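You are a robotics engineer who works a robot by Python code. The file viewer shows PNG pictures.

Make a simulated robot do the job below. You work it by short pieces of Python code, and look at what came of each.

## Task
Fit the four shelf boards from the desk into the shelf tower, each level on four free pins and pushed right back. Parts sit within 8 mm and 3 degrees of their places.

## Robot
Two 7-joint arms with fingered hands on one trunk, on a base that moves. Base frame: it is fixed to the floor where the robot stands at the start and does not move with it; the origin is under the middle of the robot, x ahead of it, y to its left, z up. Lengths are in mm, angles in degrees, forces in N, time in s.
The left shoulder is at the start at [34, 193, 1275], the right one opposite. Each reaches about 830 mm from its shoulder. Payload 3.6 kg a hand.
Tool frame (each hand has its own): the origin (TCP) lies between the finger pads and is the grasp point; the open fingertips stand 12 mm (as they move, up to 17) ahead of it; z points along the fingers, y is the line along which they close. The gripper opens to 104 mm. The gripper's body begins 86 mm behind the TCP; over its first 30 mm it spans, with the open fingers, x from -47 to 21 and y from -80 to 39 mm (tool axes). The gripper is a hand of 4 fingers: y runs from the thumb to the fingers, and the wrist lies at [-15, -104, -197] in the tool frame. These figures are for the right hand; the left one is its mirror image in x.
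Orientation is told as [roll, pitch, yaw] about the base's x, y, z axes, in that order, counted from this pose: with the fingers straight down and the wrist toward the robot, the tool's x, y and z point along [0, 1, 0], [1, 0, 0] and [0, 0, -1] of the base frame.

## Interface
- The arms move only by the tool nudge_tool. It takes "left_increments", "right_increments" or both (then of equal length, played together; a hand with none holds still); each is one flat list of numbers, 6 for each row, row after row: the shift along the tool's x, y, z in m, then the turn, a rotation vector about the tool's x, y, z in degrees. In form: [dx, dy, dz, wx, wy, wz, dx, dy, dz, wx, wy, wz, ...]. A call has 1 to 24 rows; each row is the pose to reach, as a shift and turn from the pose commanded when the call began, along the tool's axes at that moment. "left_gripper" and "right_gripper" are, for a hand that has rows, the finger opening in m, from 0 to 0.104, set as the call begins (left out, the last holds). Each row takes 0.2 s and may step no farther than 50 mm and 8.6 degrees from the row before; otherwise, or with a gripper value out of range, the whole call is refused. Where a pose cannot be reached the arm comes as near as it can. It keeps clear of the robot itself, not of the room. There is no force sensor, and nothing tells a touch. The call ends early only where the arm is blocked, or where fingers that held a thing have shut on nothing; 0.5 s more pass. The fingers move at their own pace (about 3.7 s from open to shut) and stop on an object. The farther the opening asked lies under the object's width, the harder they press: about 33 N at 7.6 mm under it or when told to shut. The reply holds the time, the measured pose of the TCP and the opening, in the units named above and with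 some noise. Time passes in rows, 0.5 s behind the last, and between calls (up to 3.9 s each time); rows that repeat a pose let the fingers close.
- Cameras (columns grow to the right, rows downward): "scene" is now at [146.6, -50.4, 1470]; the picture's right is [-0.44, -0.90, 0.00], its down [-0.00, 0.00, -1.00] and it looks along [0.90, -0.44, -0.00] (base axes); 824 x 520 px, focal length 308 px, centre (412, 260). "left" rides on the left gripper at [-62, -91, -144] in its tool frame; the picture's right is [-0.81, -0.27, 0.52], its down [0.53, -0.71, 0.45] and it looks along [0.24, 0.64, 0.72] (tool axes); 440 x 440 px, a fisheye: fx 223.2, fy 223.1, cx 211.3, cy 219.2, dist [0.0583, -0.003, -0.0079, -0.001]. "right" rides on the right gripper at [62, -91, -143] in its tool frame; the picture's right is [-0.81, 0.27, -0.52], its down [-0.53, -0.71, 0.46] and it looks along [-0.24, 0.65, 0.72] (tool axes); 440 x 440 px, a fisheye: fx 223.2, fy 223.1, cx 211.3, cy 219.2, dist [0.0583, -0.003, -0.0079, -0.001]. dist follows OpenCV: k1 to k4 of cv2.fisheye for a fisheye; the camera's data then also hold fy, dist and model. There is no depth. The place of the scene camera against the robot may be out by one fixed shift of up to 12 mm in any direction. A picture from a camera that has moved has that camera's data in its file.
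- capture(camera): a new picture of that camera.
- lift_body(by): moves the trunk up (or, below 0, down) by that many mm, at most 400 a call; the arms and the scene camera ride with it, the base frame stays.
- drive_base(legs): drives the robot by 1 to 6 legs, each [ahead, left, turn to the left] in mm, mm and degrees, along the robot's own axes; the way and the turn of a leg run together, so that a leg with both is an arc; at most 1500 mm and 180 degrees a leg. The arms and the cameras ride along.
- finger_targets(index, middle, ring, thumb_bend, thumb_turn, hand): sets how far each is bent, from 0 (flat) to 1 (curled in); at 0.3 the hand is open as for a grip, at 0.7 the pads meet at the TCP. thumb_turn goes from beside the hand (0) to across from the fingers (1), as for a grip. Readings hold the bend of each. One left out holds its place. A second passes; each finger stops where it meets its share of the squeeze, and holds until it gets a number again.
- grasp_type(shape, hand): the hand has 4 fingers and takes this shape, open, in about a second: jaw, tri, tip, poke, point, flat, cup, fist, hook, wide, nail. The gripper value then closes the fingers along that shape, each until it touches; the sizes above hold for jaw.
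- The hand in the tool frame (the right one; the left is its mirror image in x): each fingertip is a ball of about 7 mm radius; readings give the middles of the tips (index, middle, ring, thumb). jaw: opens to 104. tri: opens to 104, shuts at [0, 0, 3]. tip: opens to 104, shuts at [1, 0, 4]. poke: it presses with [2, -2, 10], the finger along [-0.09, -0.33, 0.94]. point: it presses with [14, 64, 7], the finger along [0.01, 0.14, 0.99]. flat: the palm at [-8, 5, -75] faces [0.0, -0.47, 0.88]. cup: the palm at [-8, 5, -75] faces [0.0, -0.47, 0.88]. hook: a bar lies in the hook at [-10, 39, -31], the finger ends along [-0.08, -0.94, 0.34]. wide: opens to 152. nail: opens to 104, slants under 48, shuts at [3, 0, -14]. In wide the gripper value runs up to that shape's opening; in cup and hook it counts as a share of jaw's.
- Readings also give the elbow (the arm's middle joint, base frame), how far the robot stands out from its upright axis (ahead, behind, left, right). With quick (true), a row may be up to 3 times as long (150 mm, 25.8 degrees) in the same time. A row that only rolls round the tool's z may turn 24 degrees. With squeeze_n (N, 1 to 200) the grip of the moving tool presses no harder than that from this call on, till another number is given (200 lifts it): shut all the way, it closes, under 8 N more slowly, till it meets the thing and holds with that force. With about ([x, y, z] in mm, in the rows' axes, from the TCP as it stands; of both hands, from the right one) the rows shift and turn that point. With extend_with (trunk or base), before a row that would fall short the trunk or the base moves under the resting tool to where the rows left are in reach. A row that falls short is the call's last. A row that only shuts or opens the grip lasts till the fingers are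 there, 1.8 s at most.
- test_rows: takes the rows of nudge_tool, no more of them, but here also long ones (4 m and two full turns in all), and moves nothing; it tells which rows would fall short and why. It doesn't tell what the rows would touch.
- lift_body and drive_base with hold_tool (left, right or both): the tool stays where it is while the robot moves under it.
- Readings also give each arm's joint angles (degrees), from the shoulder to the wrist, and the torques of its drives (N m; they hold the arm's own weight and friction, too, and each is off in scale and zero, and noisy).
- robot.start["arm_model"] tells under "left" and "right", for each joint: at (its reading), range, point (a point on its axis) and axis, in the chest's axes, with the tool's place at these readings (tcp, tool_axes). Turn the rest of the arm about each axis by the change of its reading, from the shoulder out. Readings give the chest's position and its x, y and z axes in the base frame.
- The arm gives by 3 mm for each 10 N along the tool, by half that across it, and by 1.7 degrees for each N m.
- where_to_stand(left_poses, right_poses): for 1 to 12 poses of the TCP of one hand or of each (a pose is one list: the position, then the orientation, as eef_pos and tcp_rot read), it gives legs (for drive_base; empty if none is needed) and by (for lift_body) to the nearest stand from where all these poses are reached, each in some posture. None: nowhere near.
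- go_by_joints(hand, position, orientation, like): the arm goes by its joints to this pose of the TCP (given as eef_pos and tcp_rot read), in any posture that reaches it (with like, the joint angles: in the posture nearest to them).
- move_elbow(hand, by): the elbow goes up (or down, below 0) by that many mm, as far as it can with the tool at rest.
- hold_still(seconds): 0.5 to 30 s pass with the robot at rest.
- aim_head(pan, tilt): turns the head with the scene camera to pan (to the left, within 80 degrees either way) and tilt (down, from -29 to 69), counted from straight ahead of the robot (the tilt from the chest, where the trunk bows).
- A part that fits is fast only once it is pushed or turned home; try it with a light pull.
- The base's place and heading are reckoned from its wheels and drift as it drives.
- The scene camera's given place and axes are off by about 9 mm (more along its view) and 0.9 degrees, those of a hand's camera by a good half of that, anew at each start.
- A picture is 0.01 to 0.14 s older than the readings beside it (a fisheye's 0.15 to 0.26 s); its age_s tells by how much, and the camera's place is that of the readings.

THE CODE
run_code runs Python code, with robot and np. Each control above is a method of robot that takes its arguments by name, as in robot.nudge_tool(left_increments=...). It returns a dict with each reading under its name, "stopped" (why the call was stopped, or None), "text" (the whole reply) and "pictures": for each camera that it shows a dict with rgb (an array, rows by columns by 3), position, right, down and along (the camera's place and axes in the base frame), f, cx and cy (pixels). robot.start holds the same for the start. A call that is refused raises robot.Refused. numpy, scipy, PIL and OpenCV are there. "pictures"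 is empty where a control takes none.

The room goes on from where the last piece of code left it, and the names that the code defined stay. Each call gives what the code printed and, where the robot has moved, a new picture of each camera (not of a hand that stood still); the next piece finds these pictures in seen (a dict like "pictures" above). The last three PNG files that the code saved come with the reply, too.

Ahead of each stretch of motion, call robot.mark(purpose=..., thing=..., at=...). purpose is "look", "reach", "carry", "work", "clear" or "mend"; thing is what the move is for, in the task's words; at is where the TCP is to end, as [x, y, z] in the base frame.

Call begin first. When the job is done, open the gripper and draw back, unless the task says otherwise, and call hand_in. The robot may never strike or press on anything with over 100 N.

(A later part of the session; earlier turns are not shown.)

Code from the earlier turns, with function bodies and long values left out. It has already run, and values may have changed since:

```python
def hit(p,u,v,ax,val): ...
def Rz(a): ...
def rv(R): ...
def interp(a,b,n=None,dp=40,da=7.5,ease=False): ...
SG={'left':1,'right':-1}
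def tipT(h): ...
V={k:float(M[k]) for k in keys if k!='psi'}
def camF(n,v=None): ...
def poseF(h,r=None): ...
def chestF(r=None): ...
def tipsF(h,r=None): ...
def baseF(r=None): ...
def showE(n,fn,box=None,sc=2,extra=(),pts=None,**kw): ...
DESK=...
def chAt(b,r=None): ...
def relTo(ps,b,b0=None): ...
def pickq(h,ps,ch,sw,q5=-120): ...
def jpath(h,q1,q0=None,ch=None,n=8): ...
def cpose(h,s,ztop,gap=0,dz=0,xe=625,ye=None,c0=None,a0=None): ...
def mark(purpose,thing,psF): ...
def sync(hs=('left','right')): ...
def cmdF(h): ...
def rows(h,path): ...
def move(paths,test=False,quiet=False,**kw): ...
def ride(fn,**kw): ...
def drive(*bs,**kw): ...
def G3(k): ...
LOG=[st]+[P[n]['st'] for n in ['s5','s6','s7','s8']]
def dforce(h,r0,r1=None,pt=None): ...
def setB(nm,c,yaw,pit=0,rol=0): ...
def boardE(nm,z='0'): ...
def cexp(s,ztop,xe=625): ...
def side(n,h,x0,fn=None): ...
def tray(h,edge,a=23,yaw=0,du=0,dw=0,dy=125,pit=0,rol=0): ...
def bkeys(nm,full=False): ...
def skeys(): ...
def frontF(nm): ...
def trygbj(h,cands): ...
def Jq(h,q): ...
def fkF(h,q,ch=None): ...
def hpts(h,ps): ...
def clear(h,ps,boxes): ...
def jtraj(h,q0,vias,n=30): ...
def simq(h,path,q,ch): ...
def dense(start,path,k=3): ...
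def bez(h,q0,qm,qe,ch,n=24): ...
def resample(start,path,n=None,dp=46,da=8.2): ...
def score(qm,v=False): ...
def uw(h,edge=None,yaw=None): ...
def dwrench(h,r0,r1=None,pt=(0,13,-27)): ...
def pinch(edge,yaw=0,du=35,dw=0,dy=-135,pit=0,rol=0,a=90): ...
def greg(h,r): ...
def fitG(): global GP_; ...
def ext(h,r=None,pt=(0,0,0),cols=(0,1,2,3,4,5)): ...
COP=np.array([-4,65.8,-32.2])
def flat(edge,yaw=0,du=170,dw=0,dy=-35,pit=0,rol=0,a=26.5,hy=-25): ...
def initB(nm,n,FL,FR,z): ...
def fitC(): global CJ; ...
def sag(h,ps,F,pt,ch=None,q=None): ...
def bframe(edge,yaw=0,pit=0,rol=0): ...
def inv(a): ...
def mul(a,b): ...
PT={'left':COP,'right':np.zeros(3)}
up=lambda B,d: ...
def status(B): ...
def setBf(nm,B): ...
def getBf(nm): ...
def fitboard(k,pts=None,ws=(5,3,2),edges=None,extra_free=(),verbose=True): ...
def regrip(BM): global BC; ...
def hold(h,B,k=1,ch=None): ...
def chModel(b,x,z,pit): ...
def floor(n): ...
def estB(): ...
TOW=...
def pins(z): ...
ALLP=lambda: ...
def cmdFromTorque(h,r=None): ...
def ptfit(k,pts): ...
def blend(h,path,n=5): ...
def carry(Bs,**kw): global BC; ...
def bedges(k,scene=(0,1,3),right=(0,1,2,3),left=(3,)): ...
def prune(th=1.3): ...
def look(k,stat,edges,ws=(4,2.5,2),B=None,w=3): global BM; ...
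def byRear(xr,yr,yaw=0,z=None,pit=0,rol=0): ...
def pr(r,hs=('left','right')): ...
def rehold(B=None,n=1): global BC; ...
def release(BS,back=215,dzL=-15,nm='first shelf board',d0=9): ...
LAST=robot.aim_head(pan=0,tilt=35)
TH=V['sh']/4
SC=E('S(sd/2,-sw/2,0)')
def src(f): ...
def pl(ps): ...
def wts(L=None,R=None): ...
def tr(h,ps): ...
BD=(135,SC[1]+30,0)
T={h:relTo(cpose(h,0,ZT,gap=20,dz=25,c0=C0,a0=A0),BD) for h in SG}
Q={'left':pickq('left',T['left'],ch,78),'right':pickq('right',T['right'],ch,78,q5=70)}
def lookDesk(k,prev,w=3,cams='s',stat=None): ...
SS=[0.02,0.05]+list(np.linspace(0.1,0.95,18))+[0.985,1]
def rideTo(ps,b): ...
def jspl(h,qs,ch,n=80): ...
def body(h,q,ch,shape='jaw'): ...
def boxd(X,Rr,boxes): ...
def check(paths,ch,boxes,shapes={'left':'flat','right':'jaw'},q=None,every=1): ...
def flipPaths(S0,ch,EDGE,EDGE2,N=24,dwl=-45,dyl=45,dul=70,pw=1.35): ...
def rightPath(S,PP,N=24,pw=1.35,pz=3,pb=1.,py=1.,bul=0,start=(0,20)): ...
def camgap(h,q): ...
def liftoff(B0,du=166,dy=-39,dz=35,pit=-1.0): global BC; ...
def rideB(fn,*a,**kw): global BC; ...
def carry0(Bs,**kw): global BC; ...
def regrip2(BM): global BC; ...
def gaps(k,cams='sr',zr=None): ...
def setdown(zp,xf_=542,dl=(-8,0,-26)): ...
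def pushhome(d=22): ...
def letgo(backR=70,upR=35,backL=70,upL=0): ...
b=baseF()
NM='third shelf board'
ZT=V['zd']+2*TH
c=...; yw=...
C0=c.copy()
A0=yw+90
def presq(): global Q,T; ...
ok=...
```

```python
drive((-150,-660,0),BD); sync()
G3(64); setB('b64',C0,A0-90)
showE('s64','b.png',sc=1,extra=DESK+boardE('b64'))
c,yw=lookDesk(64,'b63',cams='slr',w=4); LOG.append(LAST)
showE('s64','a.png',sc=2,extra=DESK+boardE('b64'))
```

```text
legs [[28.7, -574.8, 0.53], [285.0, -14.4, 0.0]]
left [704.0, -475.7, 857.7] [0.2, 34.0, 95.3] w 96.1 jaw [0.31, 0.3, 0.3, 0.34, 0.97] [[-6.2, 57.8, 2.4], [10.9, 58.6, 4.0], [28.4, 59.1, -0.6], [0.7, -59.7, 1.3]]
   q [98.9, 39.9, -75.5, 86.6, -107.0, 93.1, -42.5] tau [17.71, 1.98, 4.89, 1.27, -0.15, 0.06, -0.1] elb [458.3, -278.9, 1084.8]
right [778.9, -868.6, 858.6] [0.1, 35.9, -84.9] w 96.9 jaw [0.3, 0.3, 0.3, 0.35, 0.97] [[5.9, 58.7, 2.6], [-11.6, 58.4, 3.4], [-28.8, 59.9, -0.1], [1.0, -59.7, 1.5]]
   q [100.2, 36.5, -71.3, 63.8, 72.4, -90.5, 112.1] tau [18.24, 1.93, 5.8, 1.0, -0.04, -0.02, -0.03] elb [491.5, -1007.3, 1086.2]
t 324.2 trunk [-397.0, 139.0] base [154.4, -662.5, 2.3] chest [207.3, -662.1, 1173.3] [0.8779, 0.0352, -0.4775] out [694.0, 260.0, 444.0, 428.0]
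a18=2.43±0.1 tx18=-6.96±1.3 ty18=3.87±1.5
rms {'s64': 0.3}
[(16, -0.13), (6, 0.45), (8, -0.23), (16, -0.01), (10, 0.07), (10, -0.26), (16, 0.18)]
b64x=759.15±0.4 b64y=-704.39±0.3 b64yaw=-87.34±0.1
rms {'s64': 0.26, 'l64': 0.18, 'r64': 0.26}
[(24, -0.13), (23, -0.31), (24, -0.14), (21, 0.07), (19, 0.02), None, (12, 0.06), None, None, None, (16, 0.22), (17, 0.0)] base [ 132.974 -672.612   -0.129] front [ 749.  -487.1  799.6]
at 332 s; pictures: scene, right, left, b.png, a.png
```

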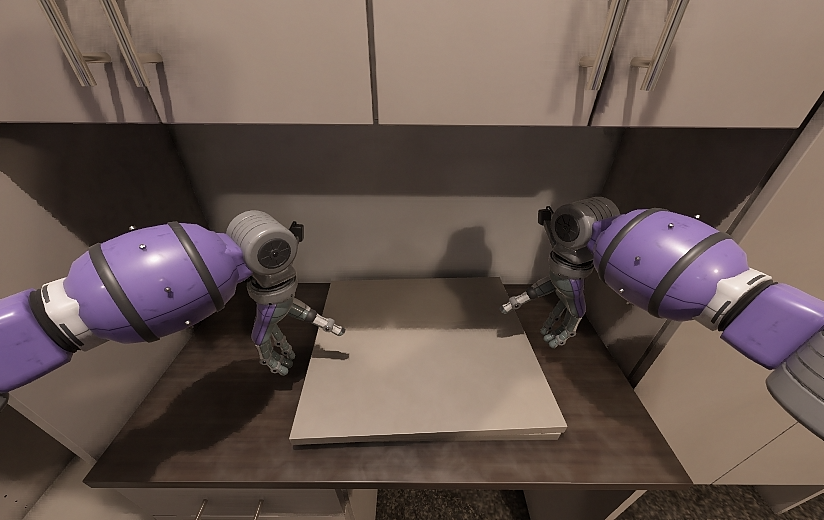

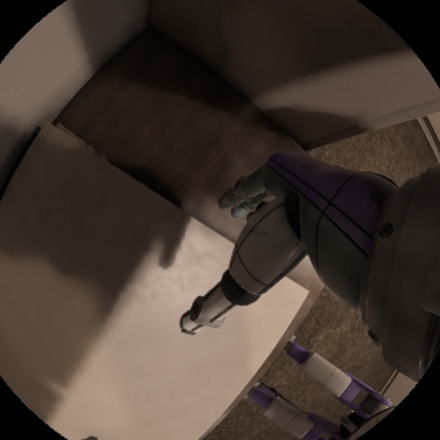

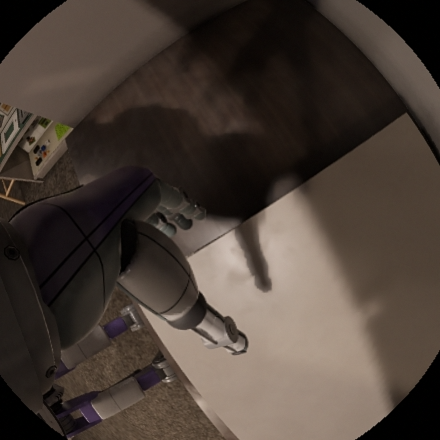

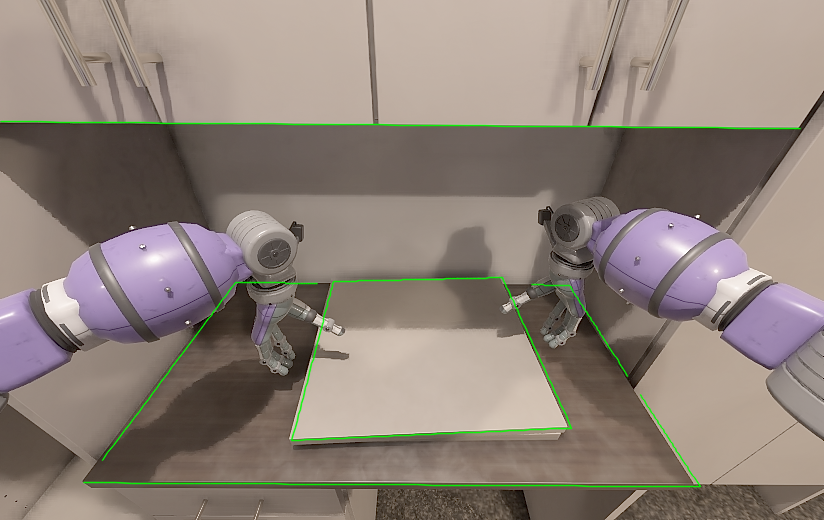

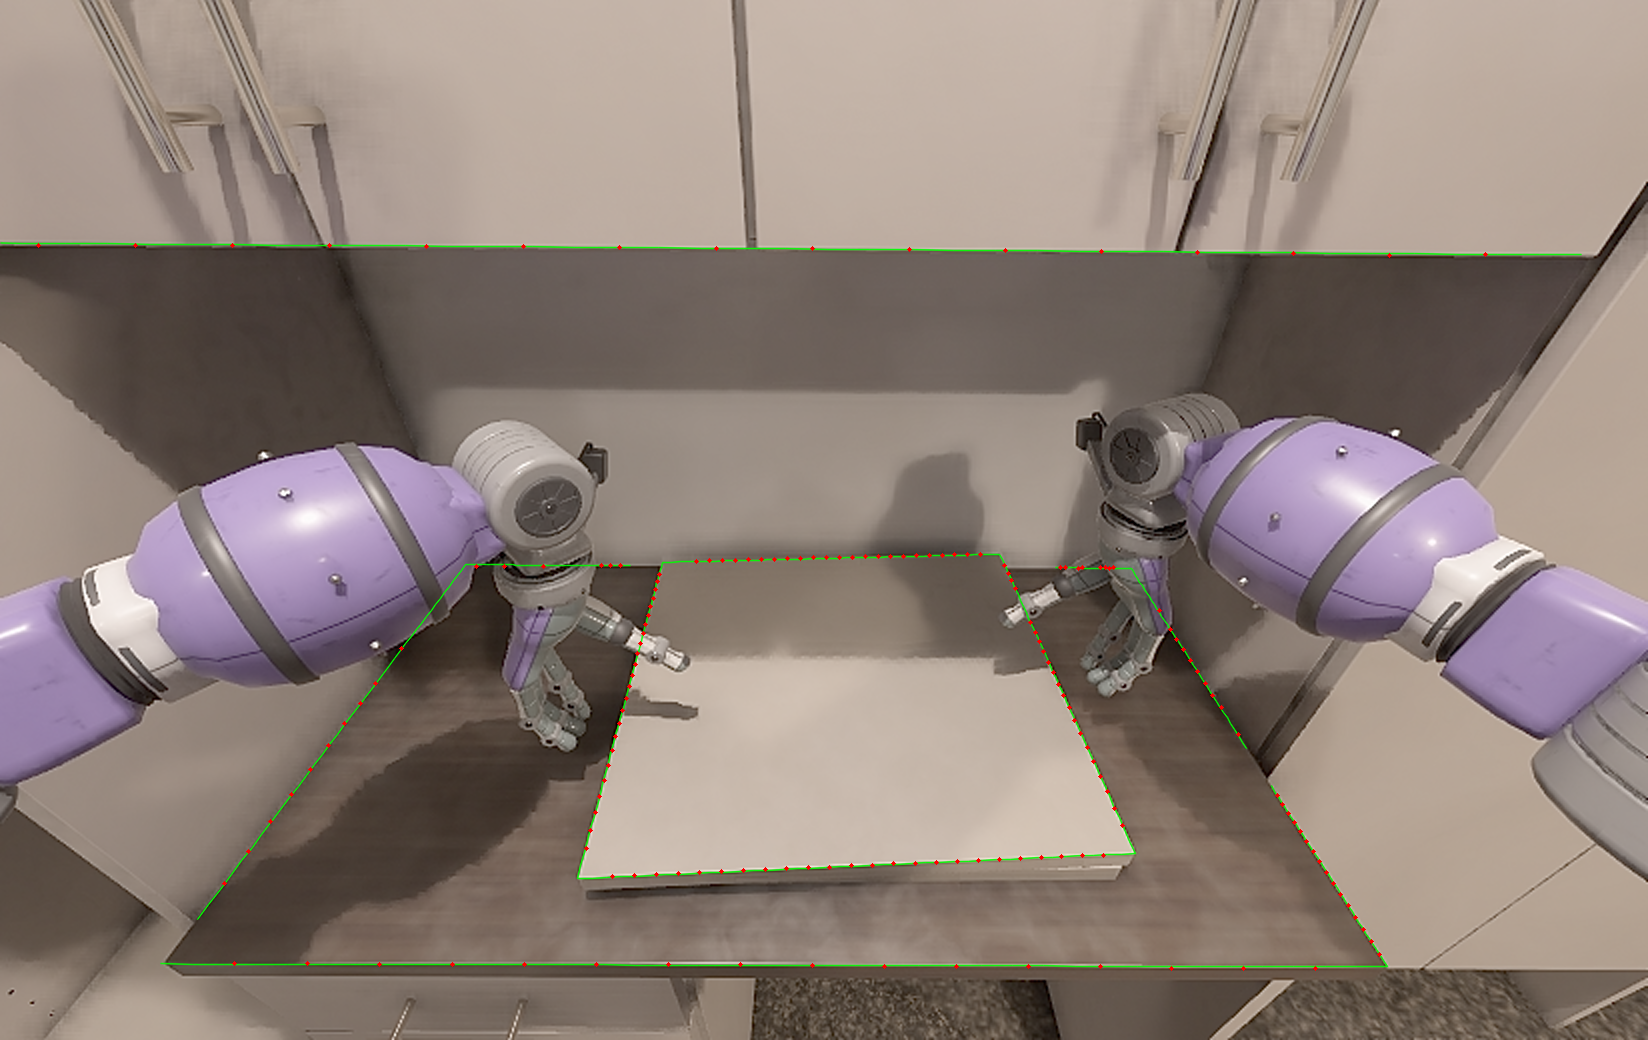

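```python
C0=c.copy(); A0=yw+90; KW=dict(xe=612,ye=SC[1]+32,c0=C0,a0=A0)
def squeezeTurn(dz=2.2):
    R_a=LAST
    paths={h:[cpose(h,0,ZT,gap=g,dz=d,**KW) for g,d in ((15,16),(9,3),(2,0),(-5,0.3),(-12,1),(-19,dz))] for h in SG}
    r=move(paths); ok=not r['stopped']
    for h in SG:
        F=dforce(h,R_a,pt=tipT(h)); tp=(tipsF(h)-C0)@Rz(A0); print(h,'F',F,tp.round(1).tolist())
        ok&=bool(8<abs(F[1])<45 and tp[:3,2].max()<1 and tp[:3,2].min()>-11.5)
    turn={h:[cpose(h,s,ZT,gap=-20+7*s,dz=dz-1.3*s,**KW) for s in SS] for h in SG}
    t_=robot.test_rows(**{h+'_increments':rows(h,p) for h,p in turn.items()})['text'].split('\n')[0]; print(t_)
    if ok and t_.startswith('every'):
        mark('carry',NM,turn['right'][-1]); r=move(turn); LOG.append(r)
        for h in SG: print(h,'F',ext(h,pt=tipT(h)),(tipsF(h)-[KW['xe'],KW['ye'],ZT]).round(1).tolist())
        return r
r=squeezeTurn()
G3(65); setB('b65',[KW['xe'],KW['ye'],ZT],0)
showE('l65','a.png',sc=2,extra=boardE('b65')); showE('r65','b.png',sc=2,extra=boardE('b65'))
```

```text
left [707.0, -506.1, 828.8] [0.4, 32.4, 95.9] w 98.6 jaw [0.26, 0.27, 0.27, 0.26, 0.97] [[-6.6, 63.6, 0.6], [11.2, 65.3, 1.9], [28.3, 64.5, -1.2], [0.7, -59.7, 1.3]]
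   q [97.2, 34.4, -77.4, 83.4, -110.0, 91.9, -39.4] tau [19.8, -9.58, 6.4, 6.42, 1.77, -3.54, -0.23] elb [467.8, -305.2, 1070.6]
right [775.2, -838.4, 830.4] [-0.1, 34.5, -85.2] w 95.2 jaw [0.26, 0.26, 0.27, 0.37, 0.97] [[6.4, 65.1, 0.5], [-11.4, 65.8, 1.6], [-26.8, 64.3, -1.4], [0.2, -60.6, 0.7]]
   q [97.6, 32.5, -71.9, 63.4, 69.2, -88.9, 116.0] tau [20.2, -7.97, 7.78, 6.26, 3.35, 1.6, -0.1] elb [502.3, -986.8, 1073.1]
t 335.9 trunk [-397.0, 139.0] base [154.8, -662.5, 2.3] chest [207.5, -662.1, 1173.3] [0.878, 0.0353, -0.4774] out [693.0, 260.0, 418.0, 410.0]
EXTRA {"left joints allow a turn about the tool's z of": [110.0, -80.0], "right joints allow a turn about the tool's z of": [30.0, -90.0]}
   lag left [-0.6  8.6 -1.4] [1.6 0.4 0.6]
   lag right [-1.4 -9.3 -1.4] [-1.5  0.  -0.2]
left F [  3.5 -16.   -1.2] [[-53.9, 221.0, -5.4], [-71.7, 221.6, -7.3], [-88.8, 222.4, -4.2], [-59.7, 116.5, 60.1]]
right F [-0.8 15.   3. ] [[-15.2, -222.9, -6.5], [-33.0, -222.7, -7.8], [-48.4, -223.1, -4.4], [-20.8, -119.1, 64.5]]
every row is in reach
left [468.5, -710.7, 815.1] [-0.1, 18.5, -178.3] w 96.0 jaw [0.3, 0.3, 0.3, 0.34, 0.97] [[-6.0, 59.1, 1.6], [10.9, 59.6, 5.1], [27.6, 58.6, 0.7], [-0.9, -60.2, 0.4]]
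   q [90.3, 9.2, -86.6, 106.7, -98.6, 94.8, 96.3] tau [25.48, 2.48, 8.35, -3.2, -4.16, 0.7, -0.25] elb [492.2, -437.5, 1016.3]
right [798.7, -656.4, 817.6] [-0.1, 18.7, 2.3] w 95.2 jaw [0.31, 0.3, 0.31, 0.35, 0.97] [[5.4, 58.2, 3.0], [-11.6, 58.9, 5.0], [-27.6, 58.6, 0.4], [1.7, -59.9, 1.1]]
   q [102.0, 6.0, -81.3, 46.7, 60.7, -70.0, 43.2] tau [14.35, -4.62, 3.92, 4.39, 3.12, -4.01, -0.25] elb [536.9, -845.0, 1077.6]
t 341.1 trunk [-397.0, 139.0] base [154.8, -662.5, 2.3] chest [208.8, -663.0, 1173.2] [0.8779, 0.0352, -0.4776] out [729.0, 260.0, 269.0, 268.0]
EXTRA {"left joints allow a turn about the tool's z of": [20.0, -100.0], "right joints allow a turn about the tool's z of": [10.0, -40.0]}
   lag left [-9.6 -2.2 -1.5] [ 0.1  1.5 -0.7]
   lag right [ 7.3 -1.9  1. ] [-0.1 -1.3 -0.1]
left F [26.25 -4.41  1.4   1.16  1.58 -0.53] [[-222.7, -55.0, -4.8], [-222.3, -71.9, -8.3], [-222.9, -88.6, -3.8], [-110.0, -61.5, 34.2]]
right F [-26.57  -1.26   5.86  -0.06  -0.28   0.17] [[219.1, -16.2, -3.5], [219.1, -33.2, -5.6], [220.3, -49.2, -1.1], [107.9, -19.6, 36.1]]
at 345 s; pictures: scene, right, left, a.png, b.png
```

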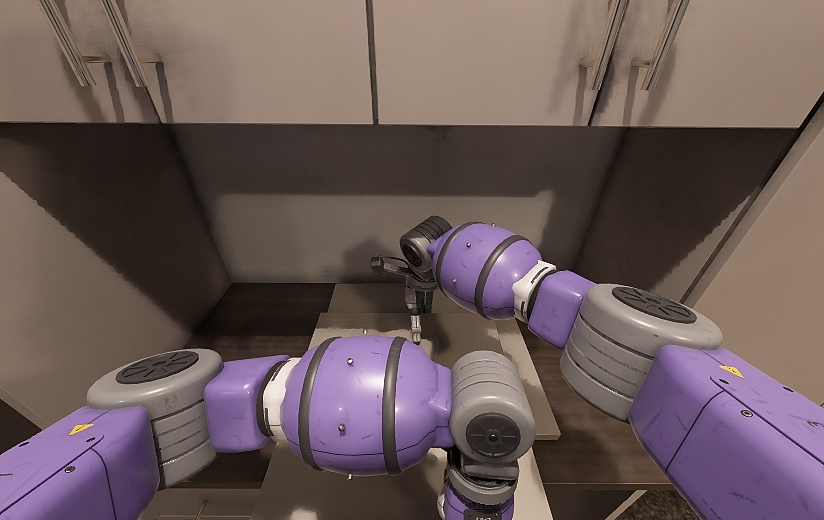

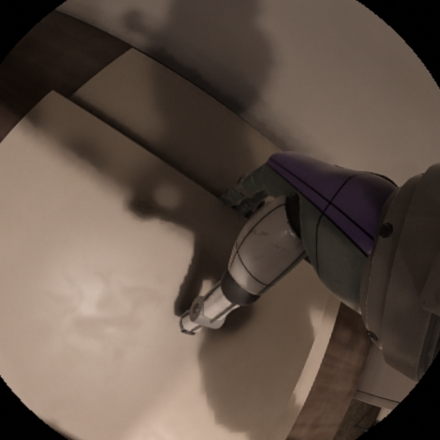

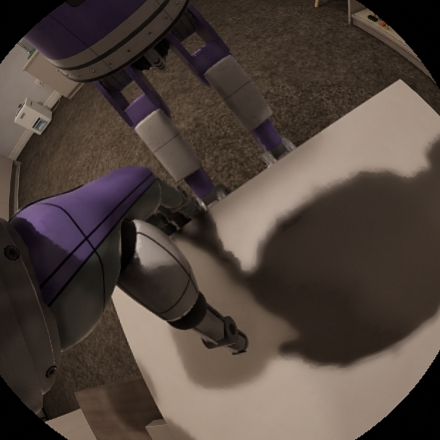

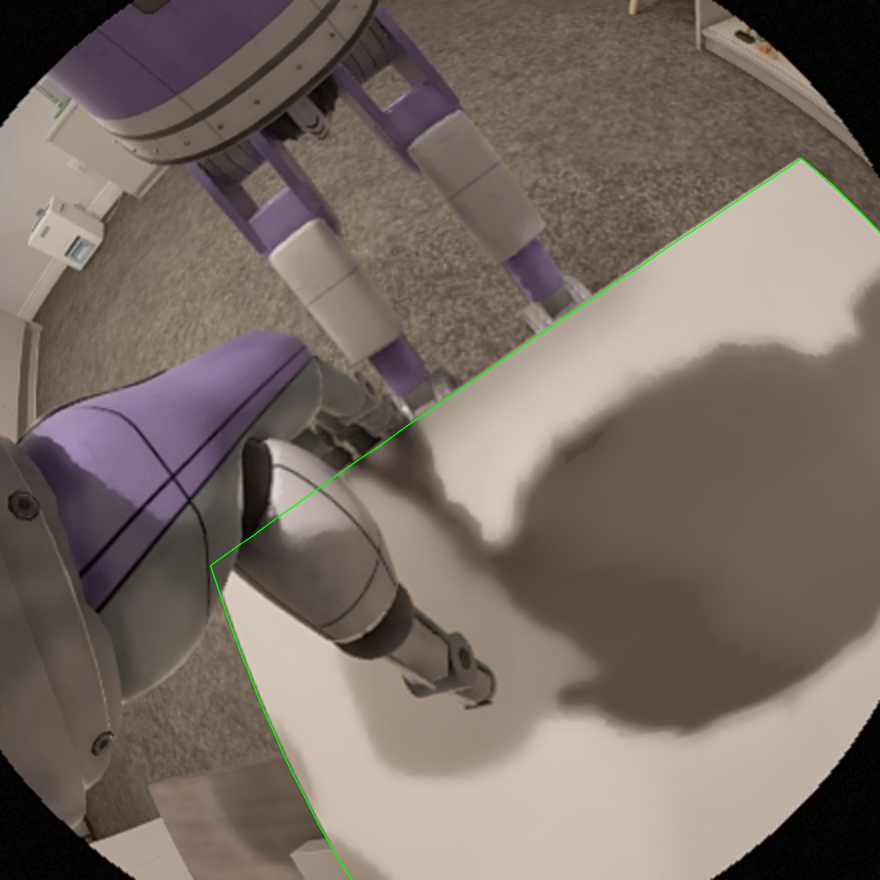

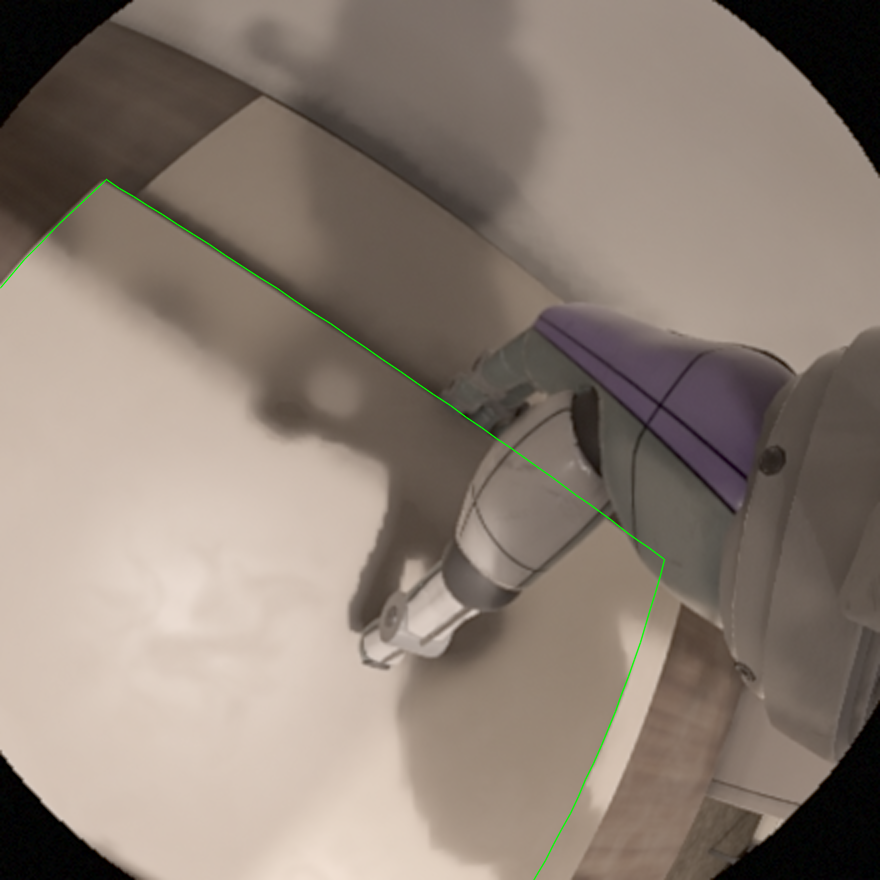

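```python
print(hit(camF('s65'),559.5,433.5,2,ZT-TH).round(0))
rel={h:[cpose(h,1,ZT,gap=g,dz=d,**KW) for g,d in ((-7,1),(-1,0),(6,1),(12,12),(15,35),(15,58))] for h in SG}
mark('clear',NM,rel['right'][-1]); r=move(rel)
EDGE=np.array([KW['xe']-V['sw']/2-2,KW['ye']-1,ZT]); EDGE2=EDGE+np.array([-1,-135/182.5,0])*(EDGE[0]-297)
BOX=[((EDGE[0],EDGE[1]-194,ZT-19),(EDGE[0]+437,EDGE[1]+194,ZT)),((514,-1105,738),(990,-190,762)),((568,-930,760),(965,-482,ZT-19)),((500,-580,0),(990,-190,762))]
print(EDGE,EDGE2)
for bx in (-100,-115,-130):
    ch=chAt((bx,-725,0)); print(bx,pickq('left',flat(EDGE2,du=166,dy=-39,dw=-14),ch,60).round(0),pickq('right',pinch(EDGE2),ch,45,q5=-20).round(0))
```

```text
[ 576. -923.  780.]
left [449.6, -711.0, 873.8] [0.1, 20.0, -177.7] w 95.0 jaw [0.31, 0.3, 0.3, 0.34, 0.97] [[-6.1, 58.1, 3.1], [11.0, 60.1, 3.4], [27.7, 59.1, 1.1], [-0.9, -60.2, 0.4]]
   q [97.9, 8.6, -85.0, 114.9, -91.4, 95.5, 106.1] tau [14.88, -2.27, 4.58, 1.7, 0.31, 0.01, 0.02] elb [510.0, -438.4, 1053.3]
right [817.8, -652.1, 872.5] [0.0, 19.8, 2.3] w 96.0 jaw [0.33, 0.3, 0.3, 0.35, 0.97] [[6.9, 53.4, 3.5], [-11.6, 58.9, 5.0], [-26.9, 60.1, 0.2], [1.7, -59.9, 1.1]]
   q [107.7, 1.4, -77.9, 37.2, 64.0, -74.5, 36.4] tau [21.79, -0.3, 4.32, 1.33, -0.1, 0.23, 0.01] elb [538.8, -820.6, 1110.1]
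t 347.0 trunk [-397.0, 139.0] base [154.7, -662.5, 2.3] chest [209.0, -661.4, 1172.7] [0.8775, 0.0352, -0.4783] out [748.0, 260.0, 272.0, 260.0]
EXTRA {"left joints allow a turn about the tool's z of": [10.0, -90.0], "right joints allow a turn about the tool's z of": [10.0, -30.0]}
   lag left [-0.5 -1.7  0.1] [-0.1  0.  -0.2]
   lag right [-1.5  1.5 -1.2] [-0.  -0.2 -0.1]
[ 392.437 -673.384  799.619] [ 297.    -743.981  799.619]
-100 [  48.    3.  -61.   49. -135.  -63.  -21.] [  14.   31.  -36.  127.  -25.  -61. -126.]
-115 [  50.    1.  -61.   44. -136.  -64.  -19.] [  17.   31.  -36.  126.  -23.  -61. -126.]
-130 [  53.   -1.  -61.   38. -136.  -65.  -16.] [  20.   30.  -36.  124.  -21.  -61. -127.]
at 347 s; pictures: scene, right, left
```

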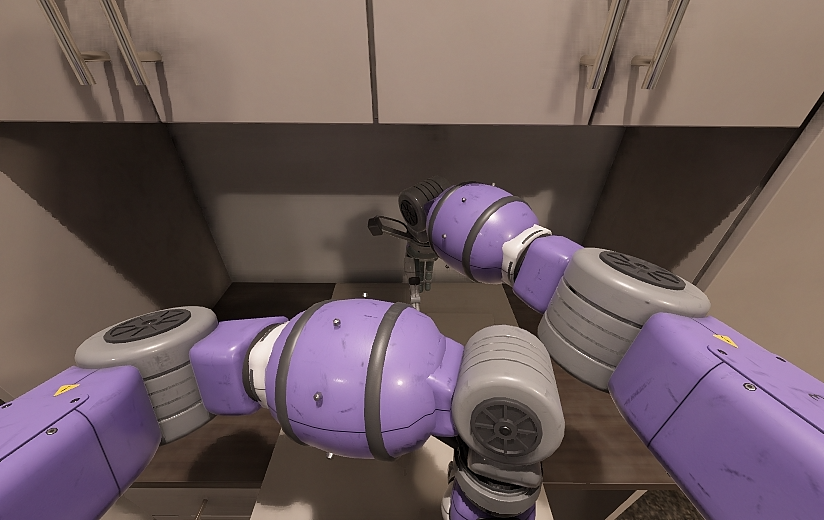

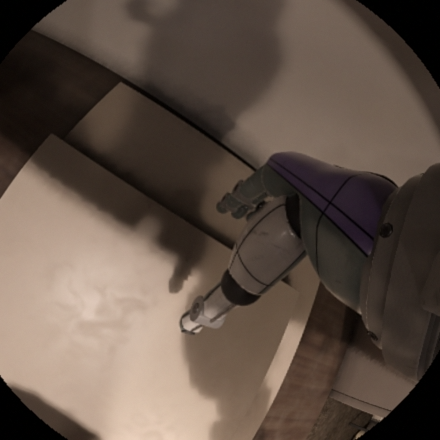

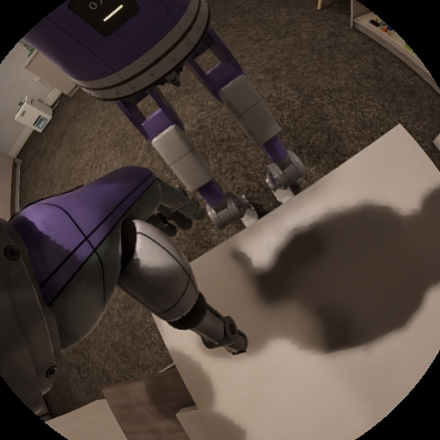

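```python
BT=(-120,-705,0); mark('reach',NM,pinch(EDGE))
drive(BT); r=robot.grasp_type(shape='flat',hand='left'); pr(r,['left']); sync()
ch=chestF(); PP=pinch(EDGE,du=-30,dw=3); raw=rightPath(cmdF('right'),PP)
for i in (84,89,94,99):
    print(i,[(sw,int(q[5]),camgap('right',q)) for sw in (125,105,85,65,45) for q in [pickq('right',raw[i],ch,sw,q5=0)]])
pp=flipPaths({h:cmdF(h) for h in SG},ch,EDGE,EDGE+[-55,-35,0])
for n in (100,97,94,90):
    pp['right']=resample(cmdF('right'),raw[:n],n=24)
    print(n,robot.test_rows(**{h+'_increments':rows(h,p) for h,p in pp.items()})['text'].split('\n')[0])
qq=check(pp,ch,BOX,every=2)
```

```text
legs [[-253.2, -32.7, 0.13]]
left [200.9, -752.0, 874.1] [0.0, 20.0, -177.6] w 95.5 jaw [0.31, 0.3, 0.3, 0.34, 0.97] [[-6.0, 59.3, 1.6], [10.8, 58.8, 3.6], [27.7, 59.1, 1.1], [0.4, -60.4, 0.9]]
   q [97.9, 8.7, -85.0, 114.8, -91.4, 95.6, 106.0] tau [13.72, -1.75, 4.53, 1.97, 0.22, -0.1, -0.08] elb [261.0, -480.6, 1054.1]
right [568.2, -693.7, 872.8] [-0.1, 19.9, 2.4] w 96.0 jaw [0.33, 0.3, 0.3, 0.35, 0.97] [[6.9, 53.4, 3.5], [-11.6, 58.9, 5.0], [-26.9, 60.1, 0.2], [1.7, -59.9, 1.1]]
   q [107.8, 1.4, -77.9, 37.1, 64.0, -74.5, 36.3] tau [21.11, -0.47, 4.05, 1.01, -0.13, 0.32, -0.01] elb [293.9, -864.3, 1109.7]
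t 349.9 trunk [-396.0, 140.0] base [-98.3, -710.2, 2.5] chest [-41.4, -704.7, 1171.2] [0.8773, 0.0368, -0.4786] out [749.0, 260.0, 272.0, 260.0]
left [200.8, -753.9, 874.8] [0.0, 20.0, -177.6] w 0.2 flat [0.04, 0.02, 0.03, 0.33, 0.1] [[-11.1, 89.7, -18.3], [11.0, 104.1, -16.7], [31.9, 94.2, -19.9], [-48.3, 51.9, -45.6]]
   q [97.9, 8.7, -85.0, 114.8, -91.4, 95.6, 106.1] tau [13.96, -2.27, 4.28, 1.65, 0.29, -0.16, -0.03] elb [261.0, -480.6, 1054.1]
t 351.0 trunk [-396.0, 140.0] base [-98.6, -710.2, 2.5] chest [-41.9, -704.9, 1171.8] [0.8775, 0.0368, -0.4782] out [748.0, 260.0, 272.0, 260.0]
84 [(125, -92, (66, 68)), (105, -100, (82, 49)), (85, -105, (88, 37)), (65, -106, (84, 45)), (45, -102, (70, 64))]
89 [(125, -91, (69, 66)), (105, -96, (80, 52)), (85, -98, (81, 49)), (65, -96, (73, 61)), (45, -91, (56, 77))]
94 [(125, -89, (68, 66)), (105, -90, (75, 58)), (85, -89, (72, 62)), (65, -85, (60, 74)), (45, -79, (39, 87))]
99 [(125, -84, (65, 69)), (105, -83, (67, 68)), (85, -79, (59, 74)), (65, -73, (43, 85)), (45, -66, (21, 93))]
100 every row is in reach
97 every row is in reach
94 every row is in reach
90 every row is in reach
0 hh 51 | [ 205. -736.  872.] [98, 17, -83, 117, -91, 94, 92] e0 cl 240 | [ 515. -724.  872.] [106, 7, -78, 49, 66, -78, 35] e0 cl 38
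2 hh 85 | [ 251. -676.  873.] [96, 34, -79, 120, -91, 90, 65] e0 cl 204 | [ 457. -733.  870.] [104, 14, -78, 66, 70, -84, 30] e0 cl 32
4 hh 98 | [ 277. -621.  874.] [92, 50, -74, 123, -90, 83, 38] e0 cl 163 | [ 403. -751.  870.] [103, 20, -79, 78, 73, -89, 23] e0 cl 27
6 hh 171 | [ 288. -577.  863.] [84, 65, -71, 124, -90, 68, 14] e0 cl 132 | [ 358. -777.  871.] [103, 24, -81, 88, 76, -93, 16] e0 cl 25
8 hh 248 | [ 293. -544.  832.] [73, 75, -72, 123, -91, 45, -6] e0 cl 114 | [ 323. -807.  872.] [103, 28, -84, 97, 77, -97, 8] e0 cl 32
10 hh 264 | [ 297. -535.  805.] [63, 77, -75, 120, -94, 20, -19] e0 cl 105 | [ 299. -839.  872.] [104, 31, -87, 105, 77, -101, -1] e0 cl 54
12 hh 254 | [ 301. -553.  796.] [46, 72, -68, 116, -101, 1, -25] e0 cl 97 | [ 288. -869.  871.] [105, 33, -91, 111, 74, -103, -10] e0 cl 71
14 hh 231 | [ 307. -580.  802.] [28, 60, -52, 113, -106, -10, -34] e0 cl 83 | [ 288. -893.  869.] [106, 35, -96, 117, 68, -104, -19] e0 cl 77
16 hh 210 | [ 314. -598.  813.] [23, 49, -49, 108, -109, -22, -41] e0 cl 67 | [ 296. -907.  864.] [107, 36, -102, 121, 60, -104, -27] e0 cl 74
18 hh 196 | [ 319. -602.  820.] [20, 37, -48, 102, -112, -35, -45] e0 cl 49 | [ 311. -910.  857.] [108, 36, -108, 125, 50, -102, -35] e0 cl 65
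20 hh 177 | [ 324. -604.  817.] [22, 26, -48, 90, -119, -51, -44] e0 cl 37 | [ 328. -900.  846.] [109, 35, -115, 126, 38, -99, -42] e0 cl 51
22 hh 145 | [ 351. -634.  801.] [36, 18, -57, 65, -131, -65, -25] e0 cl 38 | [ 344. -877.  832.] [108, 32, -122, 126, 25, -95, -47] e0 cl 38
23 hh 129 | [ 365. -648.  794.] [42, 16, -62, 55, -136, -68, -16] e0 cl 42 | [ 350. -862.  823.] [108, 31, -126, 125, 19, -93, -49] e0 cl 35
at 352 s; pictures: scene, right, left
```

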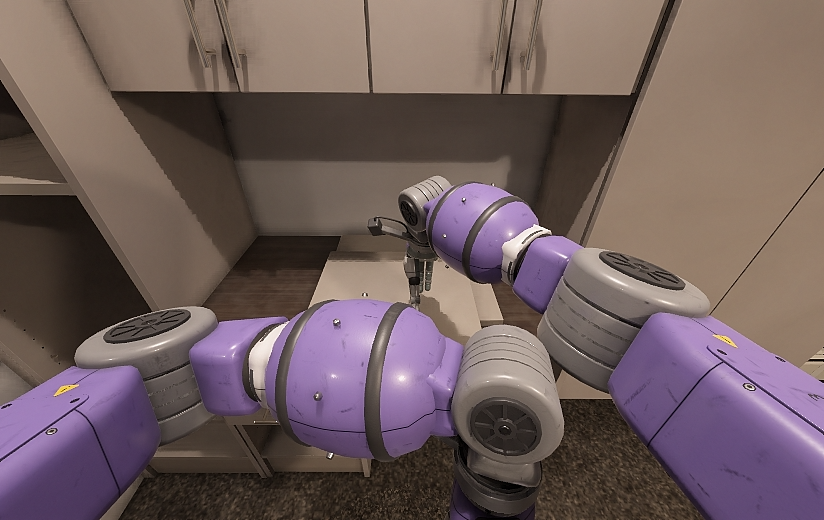

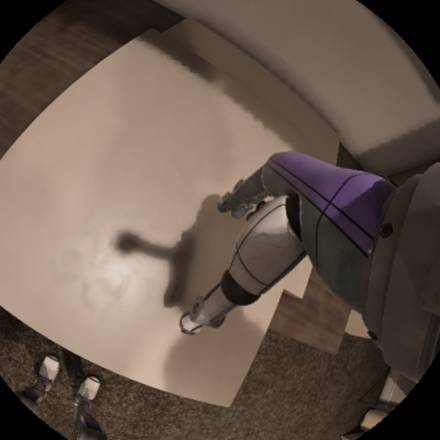

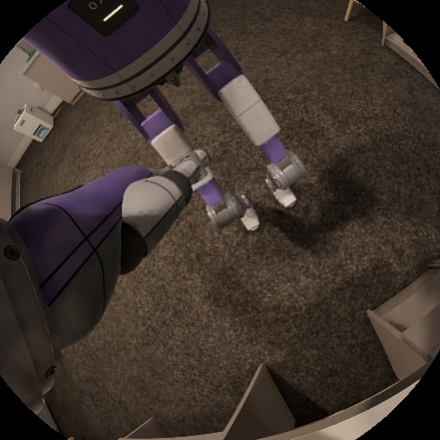

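```python
pp['right']=resample(cmdF('right'),raw,n=24)
r=move(pp,right_gripper=0.06); LOG.append(r)
if not r['stopped']:
    by=868-r['right_elbow'][2]; print('elbow by',by)
    r=robot.move_elbow(hand='right',by=float(by)); pr(r,['right']); sync(); LOG.append(r)
c,yw=lookDesk(66,(EDGE+[V['sw']/2,0,0],0),w=3,cams='s')
showE('s66','a.png',sc=2,extra=DESK+boardE('b66'))
```

```text
left [384.3, -627.4, 793.5] [179.9, 26.7, -22.6] w 0.2 flat [0.01, 0.0, 0.0, 0.7, 0.0] [[-11.3, 93.2, -20.3], [11.4, 106.0, -19.8], [32.2, 97.3, -24.7], [-39.8, 55.5, -46.7]]
   q [45.4, 18.1, -70.2, 55.8, -127.4, -71.2, -18.7] tau [8.91, 0.85, 1.39, 4.52, -0.35, -1.11, -0.16] elb [63.4, -437.4, 873.3]
right [390.5, -787.5, 792.3] [-135.6, 89.9, 46.6] w 60.7 jaw [0.47, 0.47, 0.47, 0.47, 0.99] [[5.9, 37.6, 3.9], [-11.2, 37.2, 3.6], [-26.7, 38.3, -0.2], [-0.5, -37.9, 2.9]]
   q [98.2, 29.6, -126.5, 118.3, -3.0, -84.9, -58.5] tau [13.09, 0.35, 4.95, 1.93, -0.56, -0.42, -0.04] elb [247.5, -1017.7, 1047.4]
t 359.7 trunk [-396.0, 140.0] base [-98.6, -710.2, 2.5] chest [-42.2, -704.7, 1173.0] [0.8779, 0.0368, -0.4774] out [567.0, 260.0, 339.0, 399.0]
EXTRA {"left joints allow a turn about the tool's z of": [50.0, -60.0], "right joints allow a turn about the tool's z of": [230.0, -70.0]}
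   lag left [-1.2  0.9 -0.3] [0.  0.2 0. ]
   lag right [ 1.1  0.9 -0.8] [ 0.1 -0.1 -0.2]
elbow by -179.4000000000001
right [390.4, -787.7, 792.3] [5.0, 90.0, -172.6] w 60.7 jaw [0.47, 0.47, 0.47, 0.47, 0.99] [[5.9, 37.6, 3.9], [-11.2, 37.2, 3.6], [-26.7, 38.3, -0.2], [-0.5, -37.9, 2.9]]
   q [30.6, 25.6, -46.5, 118.6, -23.9, -68.2, -122.8] tau [6.52, 0.87, 2.47, 5.66, -0.67, 0.47, 0.0] elb [19.4, -1010.9, 871.2]
t 361.8 trunk [-396.0, 140.0] base [-98.6, -710.2, 2.5] chest [-42.1, -705.1, 1171.8] [0.8774, 0.0367, -0.4783] out [567.0, 260.0, 341.0, 381.0]
a19=2.50±0.1 tx19=-9.91±1.6 ty19=3.33±1.7
rms {'s66': 0.16}
[(8, -0.04), (16, 0.16), (16, -0.11), (16, -0.04), (16, 0.09), (16, -0.06), (16, -0.01)]
b66x=611.37±0.6 b66y=-671.39±0.6 b66yaw=0.05±0.2
rms {'s66': 0.16}
[(23, -0.07), (24, -0.09), (24, 0.08), (19, 0.09)] base [-119.673 -708.988    0.004] front [ 393.8 -671.6  799.6]
at 362 s; pictures: scene, right, left, a.png
```

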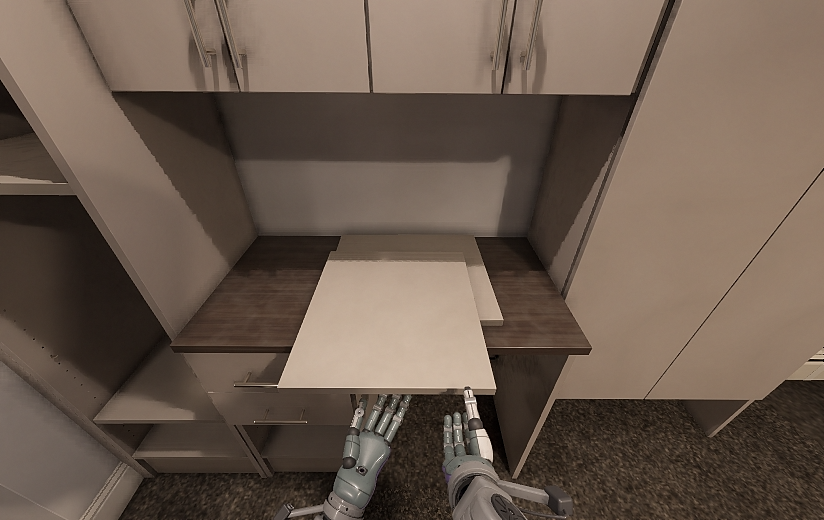

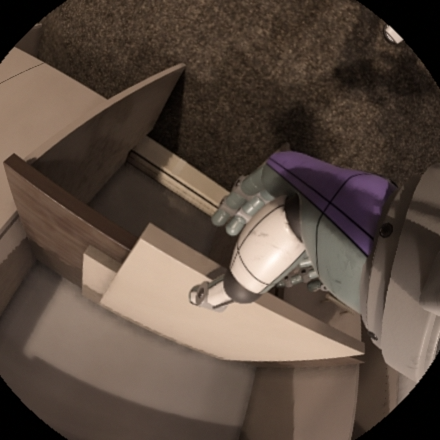

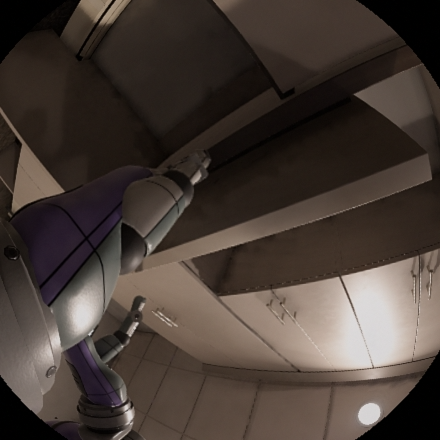

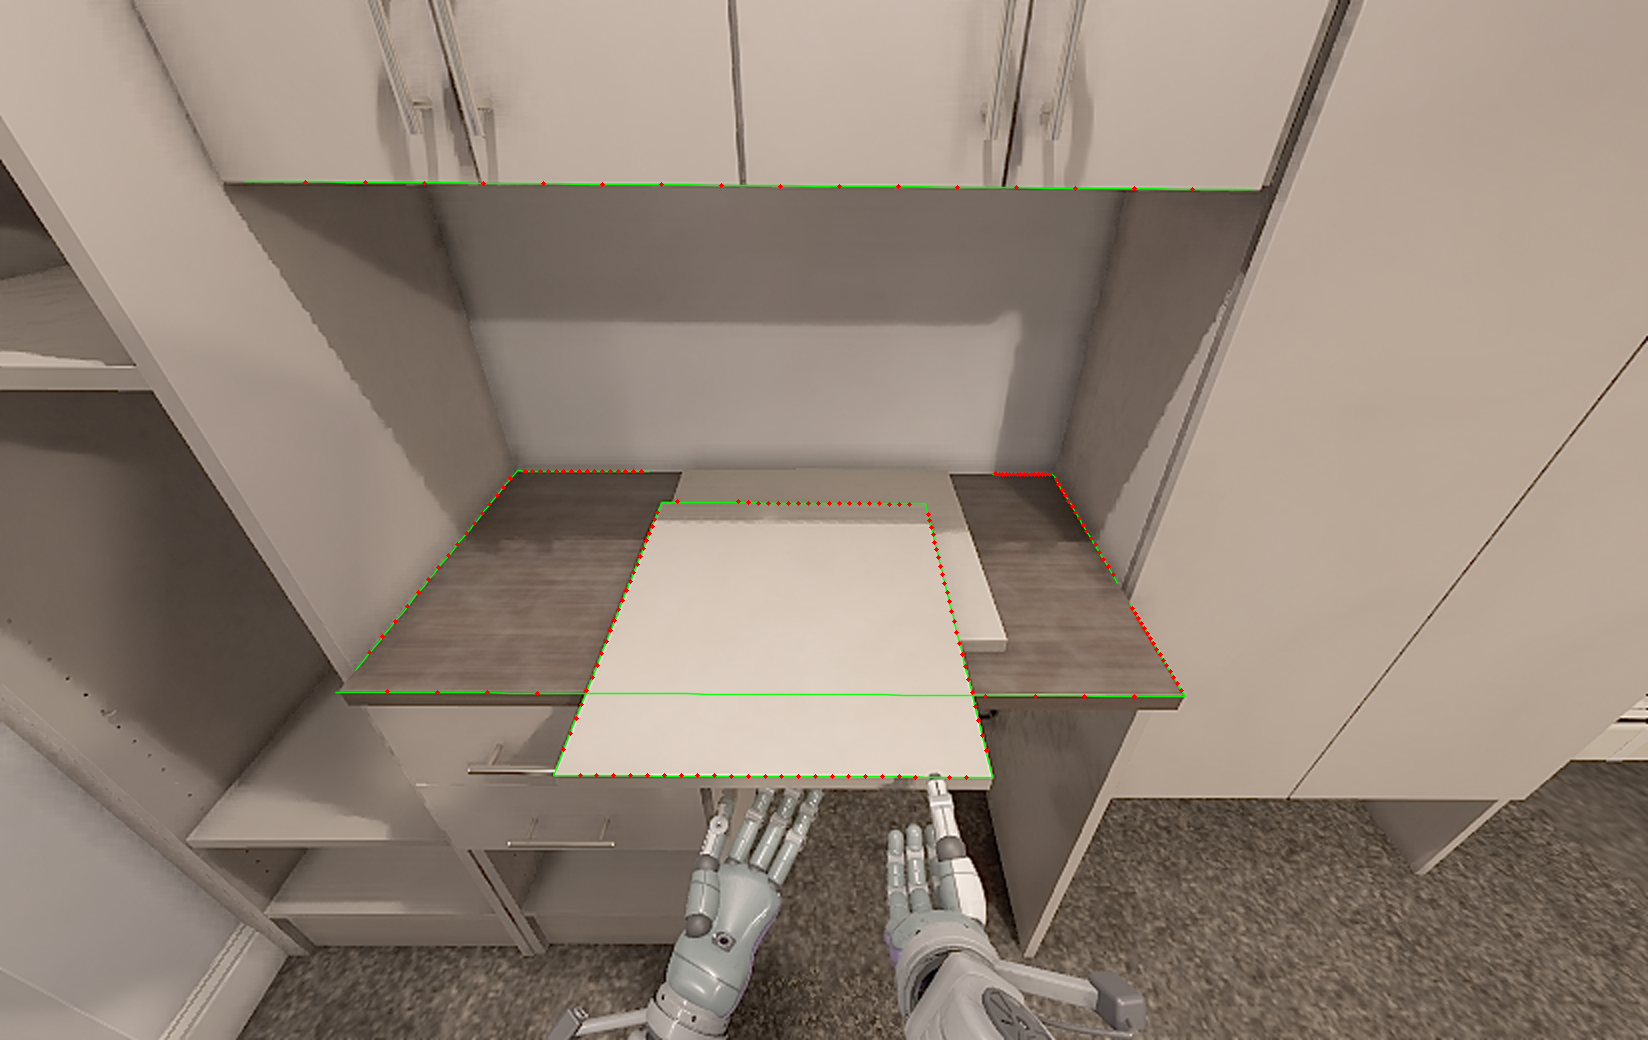

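```python
EDGE=frontF('b66'); EDGE2=EDGE+np.array([-1,-135/182.5,0])*(EDGE[0]-295)
def pinchPull(n=10,dw=3):
    pR=[pinch(EDGE,du=d,dw=w) for d,w in ((-22,2),(-4,1),(16,0),(30,0),(35,0))]
    pL=interp(cmdF('left'),up(cmdF('left'),[12,-12,27]),n=5,ease=True)
    r=move({'left':pL,'right':pR})
    r=robot.nudge_tool(right_increments=[0.]*6,right_gripper=0.0); pr(r,['right'])
    tp=tipsF('right'); gap=tp[3,2]-tp[:3,2].mean(); print('tip gap',gap)
    if not 24<gap<36: return None
    mark('carry',NM,pinch(EDGE2))
    FW=flat(EDGE2+[2.5,2,0],du=163,dy=-39,dw=-13)
    pp={'right':interp(pinch(EDGE),pinch(EDGE2,dw=dw),n=n,ease=True),'left':interp(cmdF('left'),FW,n=n,ease=True)}
    check(pp,chestF(),BOX[1:],every=3)
    t_=robot.test_rows(**{h+'_increments':rows(h,p) for h,p in pp.items()})['text'].split('\n')[0]; print(t_)
    if t_.startswith('every'):
        r=move(pp); LOG.append(r); print(ext('left',pt=COP),ext('right')); return r
r=pinchPull()
if r:
    c,yw=lookDesk(67,(EDGE2+[V['sw']/2+2,2,0],0),w=4,cams='s')
    showE('s67','a.png',sc=2,extra=DESK+boardE('b67'))
    B0=getBf('b67')
    for h in SG: print(h,((tipsF(h)-B0[0])@B0[1]).round(1).tolist(), ((poseF(h)[0]+poseF(h)[1]@PT[h]-B0[0])@B0[1]).round(1))
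```

```text
left [396.9, -637.3, 819.6] [179.8, 26.8, -22.5] w 0.2 flat [0.01, 0.0, 0.0, 0.7, 0.0] [[-11.0, 94.0, -20.7], [11.4, 106.0, -19.8], [32.2, 97.3, -24.7], [-39.8, 55.5, -46.7]]
   q [45.9, 20.0, -68.8, 63.8, -125.7, -65.9, -22.9] tau [10.18, 0.39, 1.76, 4.45, -0.46, -1.17, -0.13] elb [63.4, -425.9, 875.0]
right [452.0, -782.5, 790.8] [-147.4, 89.9, 35.1] w 60.7 jaw [0.47, 0.47, 0.47, 0.47, 0.99] [[5.9, 37.6, 3.9], [-11.2, 37.2, 3.6], [-26.7, 38.3, -0.2], [-0.5, -37.9, 2.9]]
   q [39.6, 22.6, -45.3, 108.3, -17.8, -64.9, -124.7] tau [8.55, 0.87, 3.07, 5.59, -0.5, 0.37, -0.05] elb [62.1, -994.7, 875.8]
t 363.3 trunk [-396.0, 140.0] base [-98.6, -710.2, 2.5] chest [-41.8, -705.3, 1171.8] [0.8773, 0.0368, -0.4785] out [579.0, 260.0, 351.0, 365.0]
EXTRA {"left joints allow a turn about the tool's z of": [60.0, -70.0], "right joints allow a turn about the tool's z of": [360.0, -120.0]}
   lag left [ 0.5  1.4 -1. ] [-0.   0.1  0.1]
   lag right [-1.5  1.4  0.7] [ 0.1 -0.1  0. ]
right [452.0, -782.6, 790.5] [78.5, 89.7, -99.3] w 8.9 jaw [0.65, 0.66, 0.66, 0.64, 1.0] [[5.6, 12.2, 4.9], [-12.0, 13.8, 4.1], [-27.7, 12.6, 0.3], [0.5, -15.5, 3.1]]
   q [39.7, 22.4, -45.4, 108.2, -17.9, -65.3, -124.8] tau [9.75, -0.96, 2.78, 7.39, -0.86, 0.95, -0.01] elb [64.5, -993.2, 876.4]
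t 366.2 trunk [-396.0, 140.0] base [-98.6, -710.2, 2.5] chest [-41.6, -705.3, 1171.8] [0.8772, 0.0368, -0.4787] out [579.0, 260.0, 351.0, 364.0]
EXTRA {"right joints allow a turn about the tool's z of": [360.0, -120.0]}
tip gap 28.427163913774848
0 hh 46 | [ 379. -662.  821.] [46, 20, -69, 64, -126, -66, -23] e0 cl 53 | [ 426. -809.  790.] [39, 23, -45, 109, -17, -65, -125] e0 cl 76
3 hh 55 | [ 392. -697.  822.] [48, 14, -69, 58, -126, -65, -24] e0 cl 40 | [ 394. -832.  791.] [34, 29, -44, 116, -18, -65, -123] e0 cl 108
6 hh 50 | [ 410. -743.  825.] [52, 5, -69, 48, -126, -65, -23] e0 cl 22 | [ 351. -864.  792.] [26, 36, -42, 124, -20, -64, -120] e0 cl 151
9 hh 66 | [ 418. -766.  826.] [54, 0, -70, 41, -127, -66, -22] e0 cl 14 | [ 330. -880.  793.] [21, 40, -41, 127, -21, -62, -118] e0 cl 172
every row is in reach
right [358.1, -858.3, 791.2] [25.4, 89.7, -152.3] w 8.6 jaw [0.64, 0.65, 0.65, 0.64, 1.0] [[5.5, 13.0, 5.2], [-11.7, 14.8, 3.5], [-28.5, 14.2, 0.7], [-0.6, -15.4, 2.2]]
   q [21.2, 39.3, -40.8, 126.8, -21.6, -62.7, -118.2] tau [7.4, 4.27, 5.49, 9.21, -2.19, 0.77, 0.09] elb [-19.7, -1081.3, 906.3]
left [441.6, -744.3, 824.9] [179.8, 26.6, -22.5] w 0.2 flat [0.01, 0.0, 0.0, 0.7, 0.0] [[-11.8, 92.6, -21.2], [11.4, 106.0, -19.8], [32.2, 97.3, -24.7], [-39.8, 55.5, -46.7]]
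   q [53.6, -0.5, -69.9, 41.1, -126.4, -66.5, -22.1] tau [12.45, -4.93, 0.9, 4.74, -0.42, -1.07, -0.12] elb [109.7, -537.1, 886.6]
t 368.6 trunk [-396.0, 140.0] base [-98.6, -710.2, 2.5] chest [-39.2, -704.7, 1172.0] [0.877, 0.0368, -0.4792] out [620.0, 260.0, 260.0, 451.0]
EXTRA {"left joints allow a turn about the tool's z of": [20.0, -40.0], "right joints allow a turn about the tool's z of": [360.0, -110.0]}
   lag right [ 0.1  2.8 -1.9] [-0.1  0.3 -0.2]
   lag left [ 0.1 -0.1 -0.9] [-0.1  0.2  0.1]
[ 3.56 -2.94 -4.52 -0.61 -1.29  0.38] [-3.32 -1.85 11.05  0.19  0.01 -0.03]
a19=2.51±0.1 tx19=-10.03±1.5 ty19=3.04±1.8
rms {'s67': 0.14}
[(8, -0.06), (16, 0.12), (16, -0.02), (16, -0.03), (15, 0.06), (16, -0.07), (16, -0.04)]
b67x=512.34±0.6 b67y=-741.38±0.5 b67yaw=0.46±0.2
rms {'s67': 0.16}
[(23, 0.08), (24, -0.13), (24, 0.14), (22, -0.22)] base [-119.776 -708.667   -0.014] front [ 294.8 -743.1  799.6]
left [[194.6, -45.2, -35.2], [196.1, -71.6, -39.9], [178.2, -86.1, -40.3], [166.4, -0.8, -41.5]] [165.2 -39.9 -33. ]
right [[39.2, -139.4, -21.4], [37.7, -122.2, -23.3], [35.1, -105.4, -22.7], [36.4, -133.2, 7.0]] [  34.1 -133.8   -8.4]
at 369 s; pictures: scene, right, left, a.png
```

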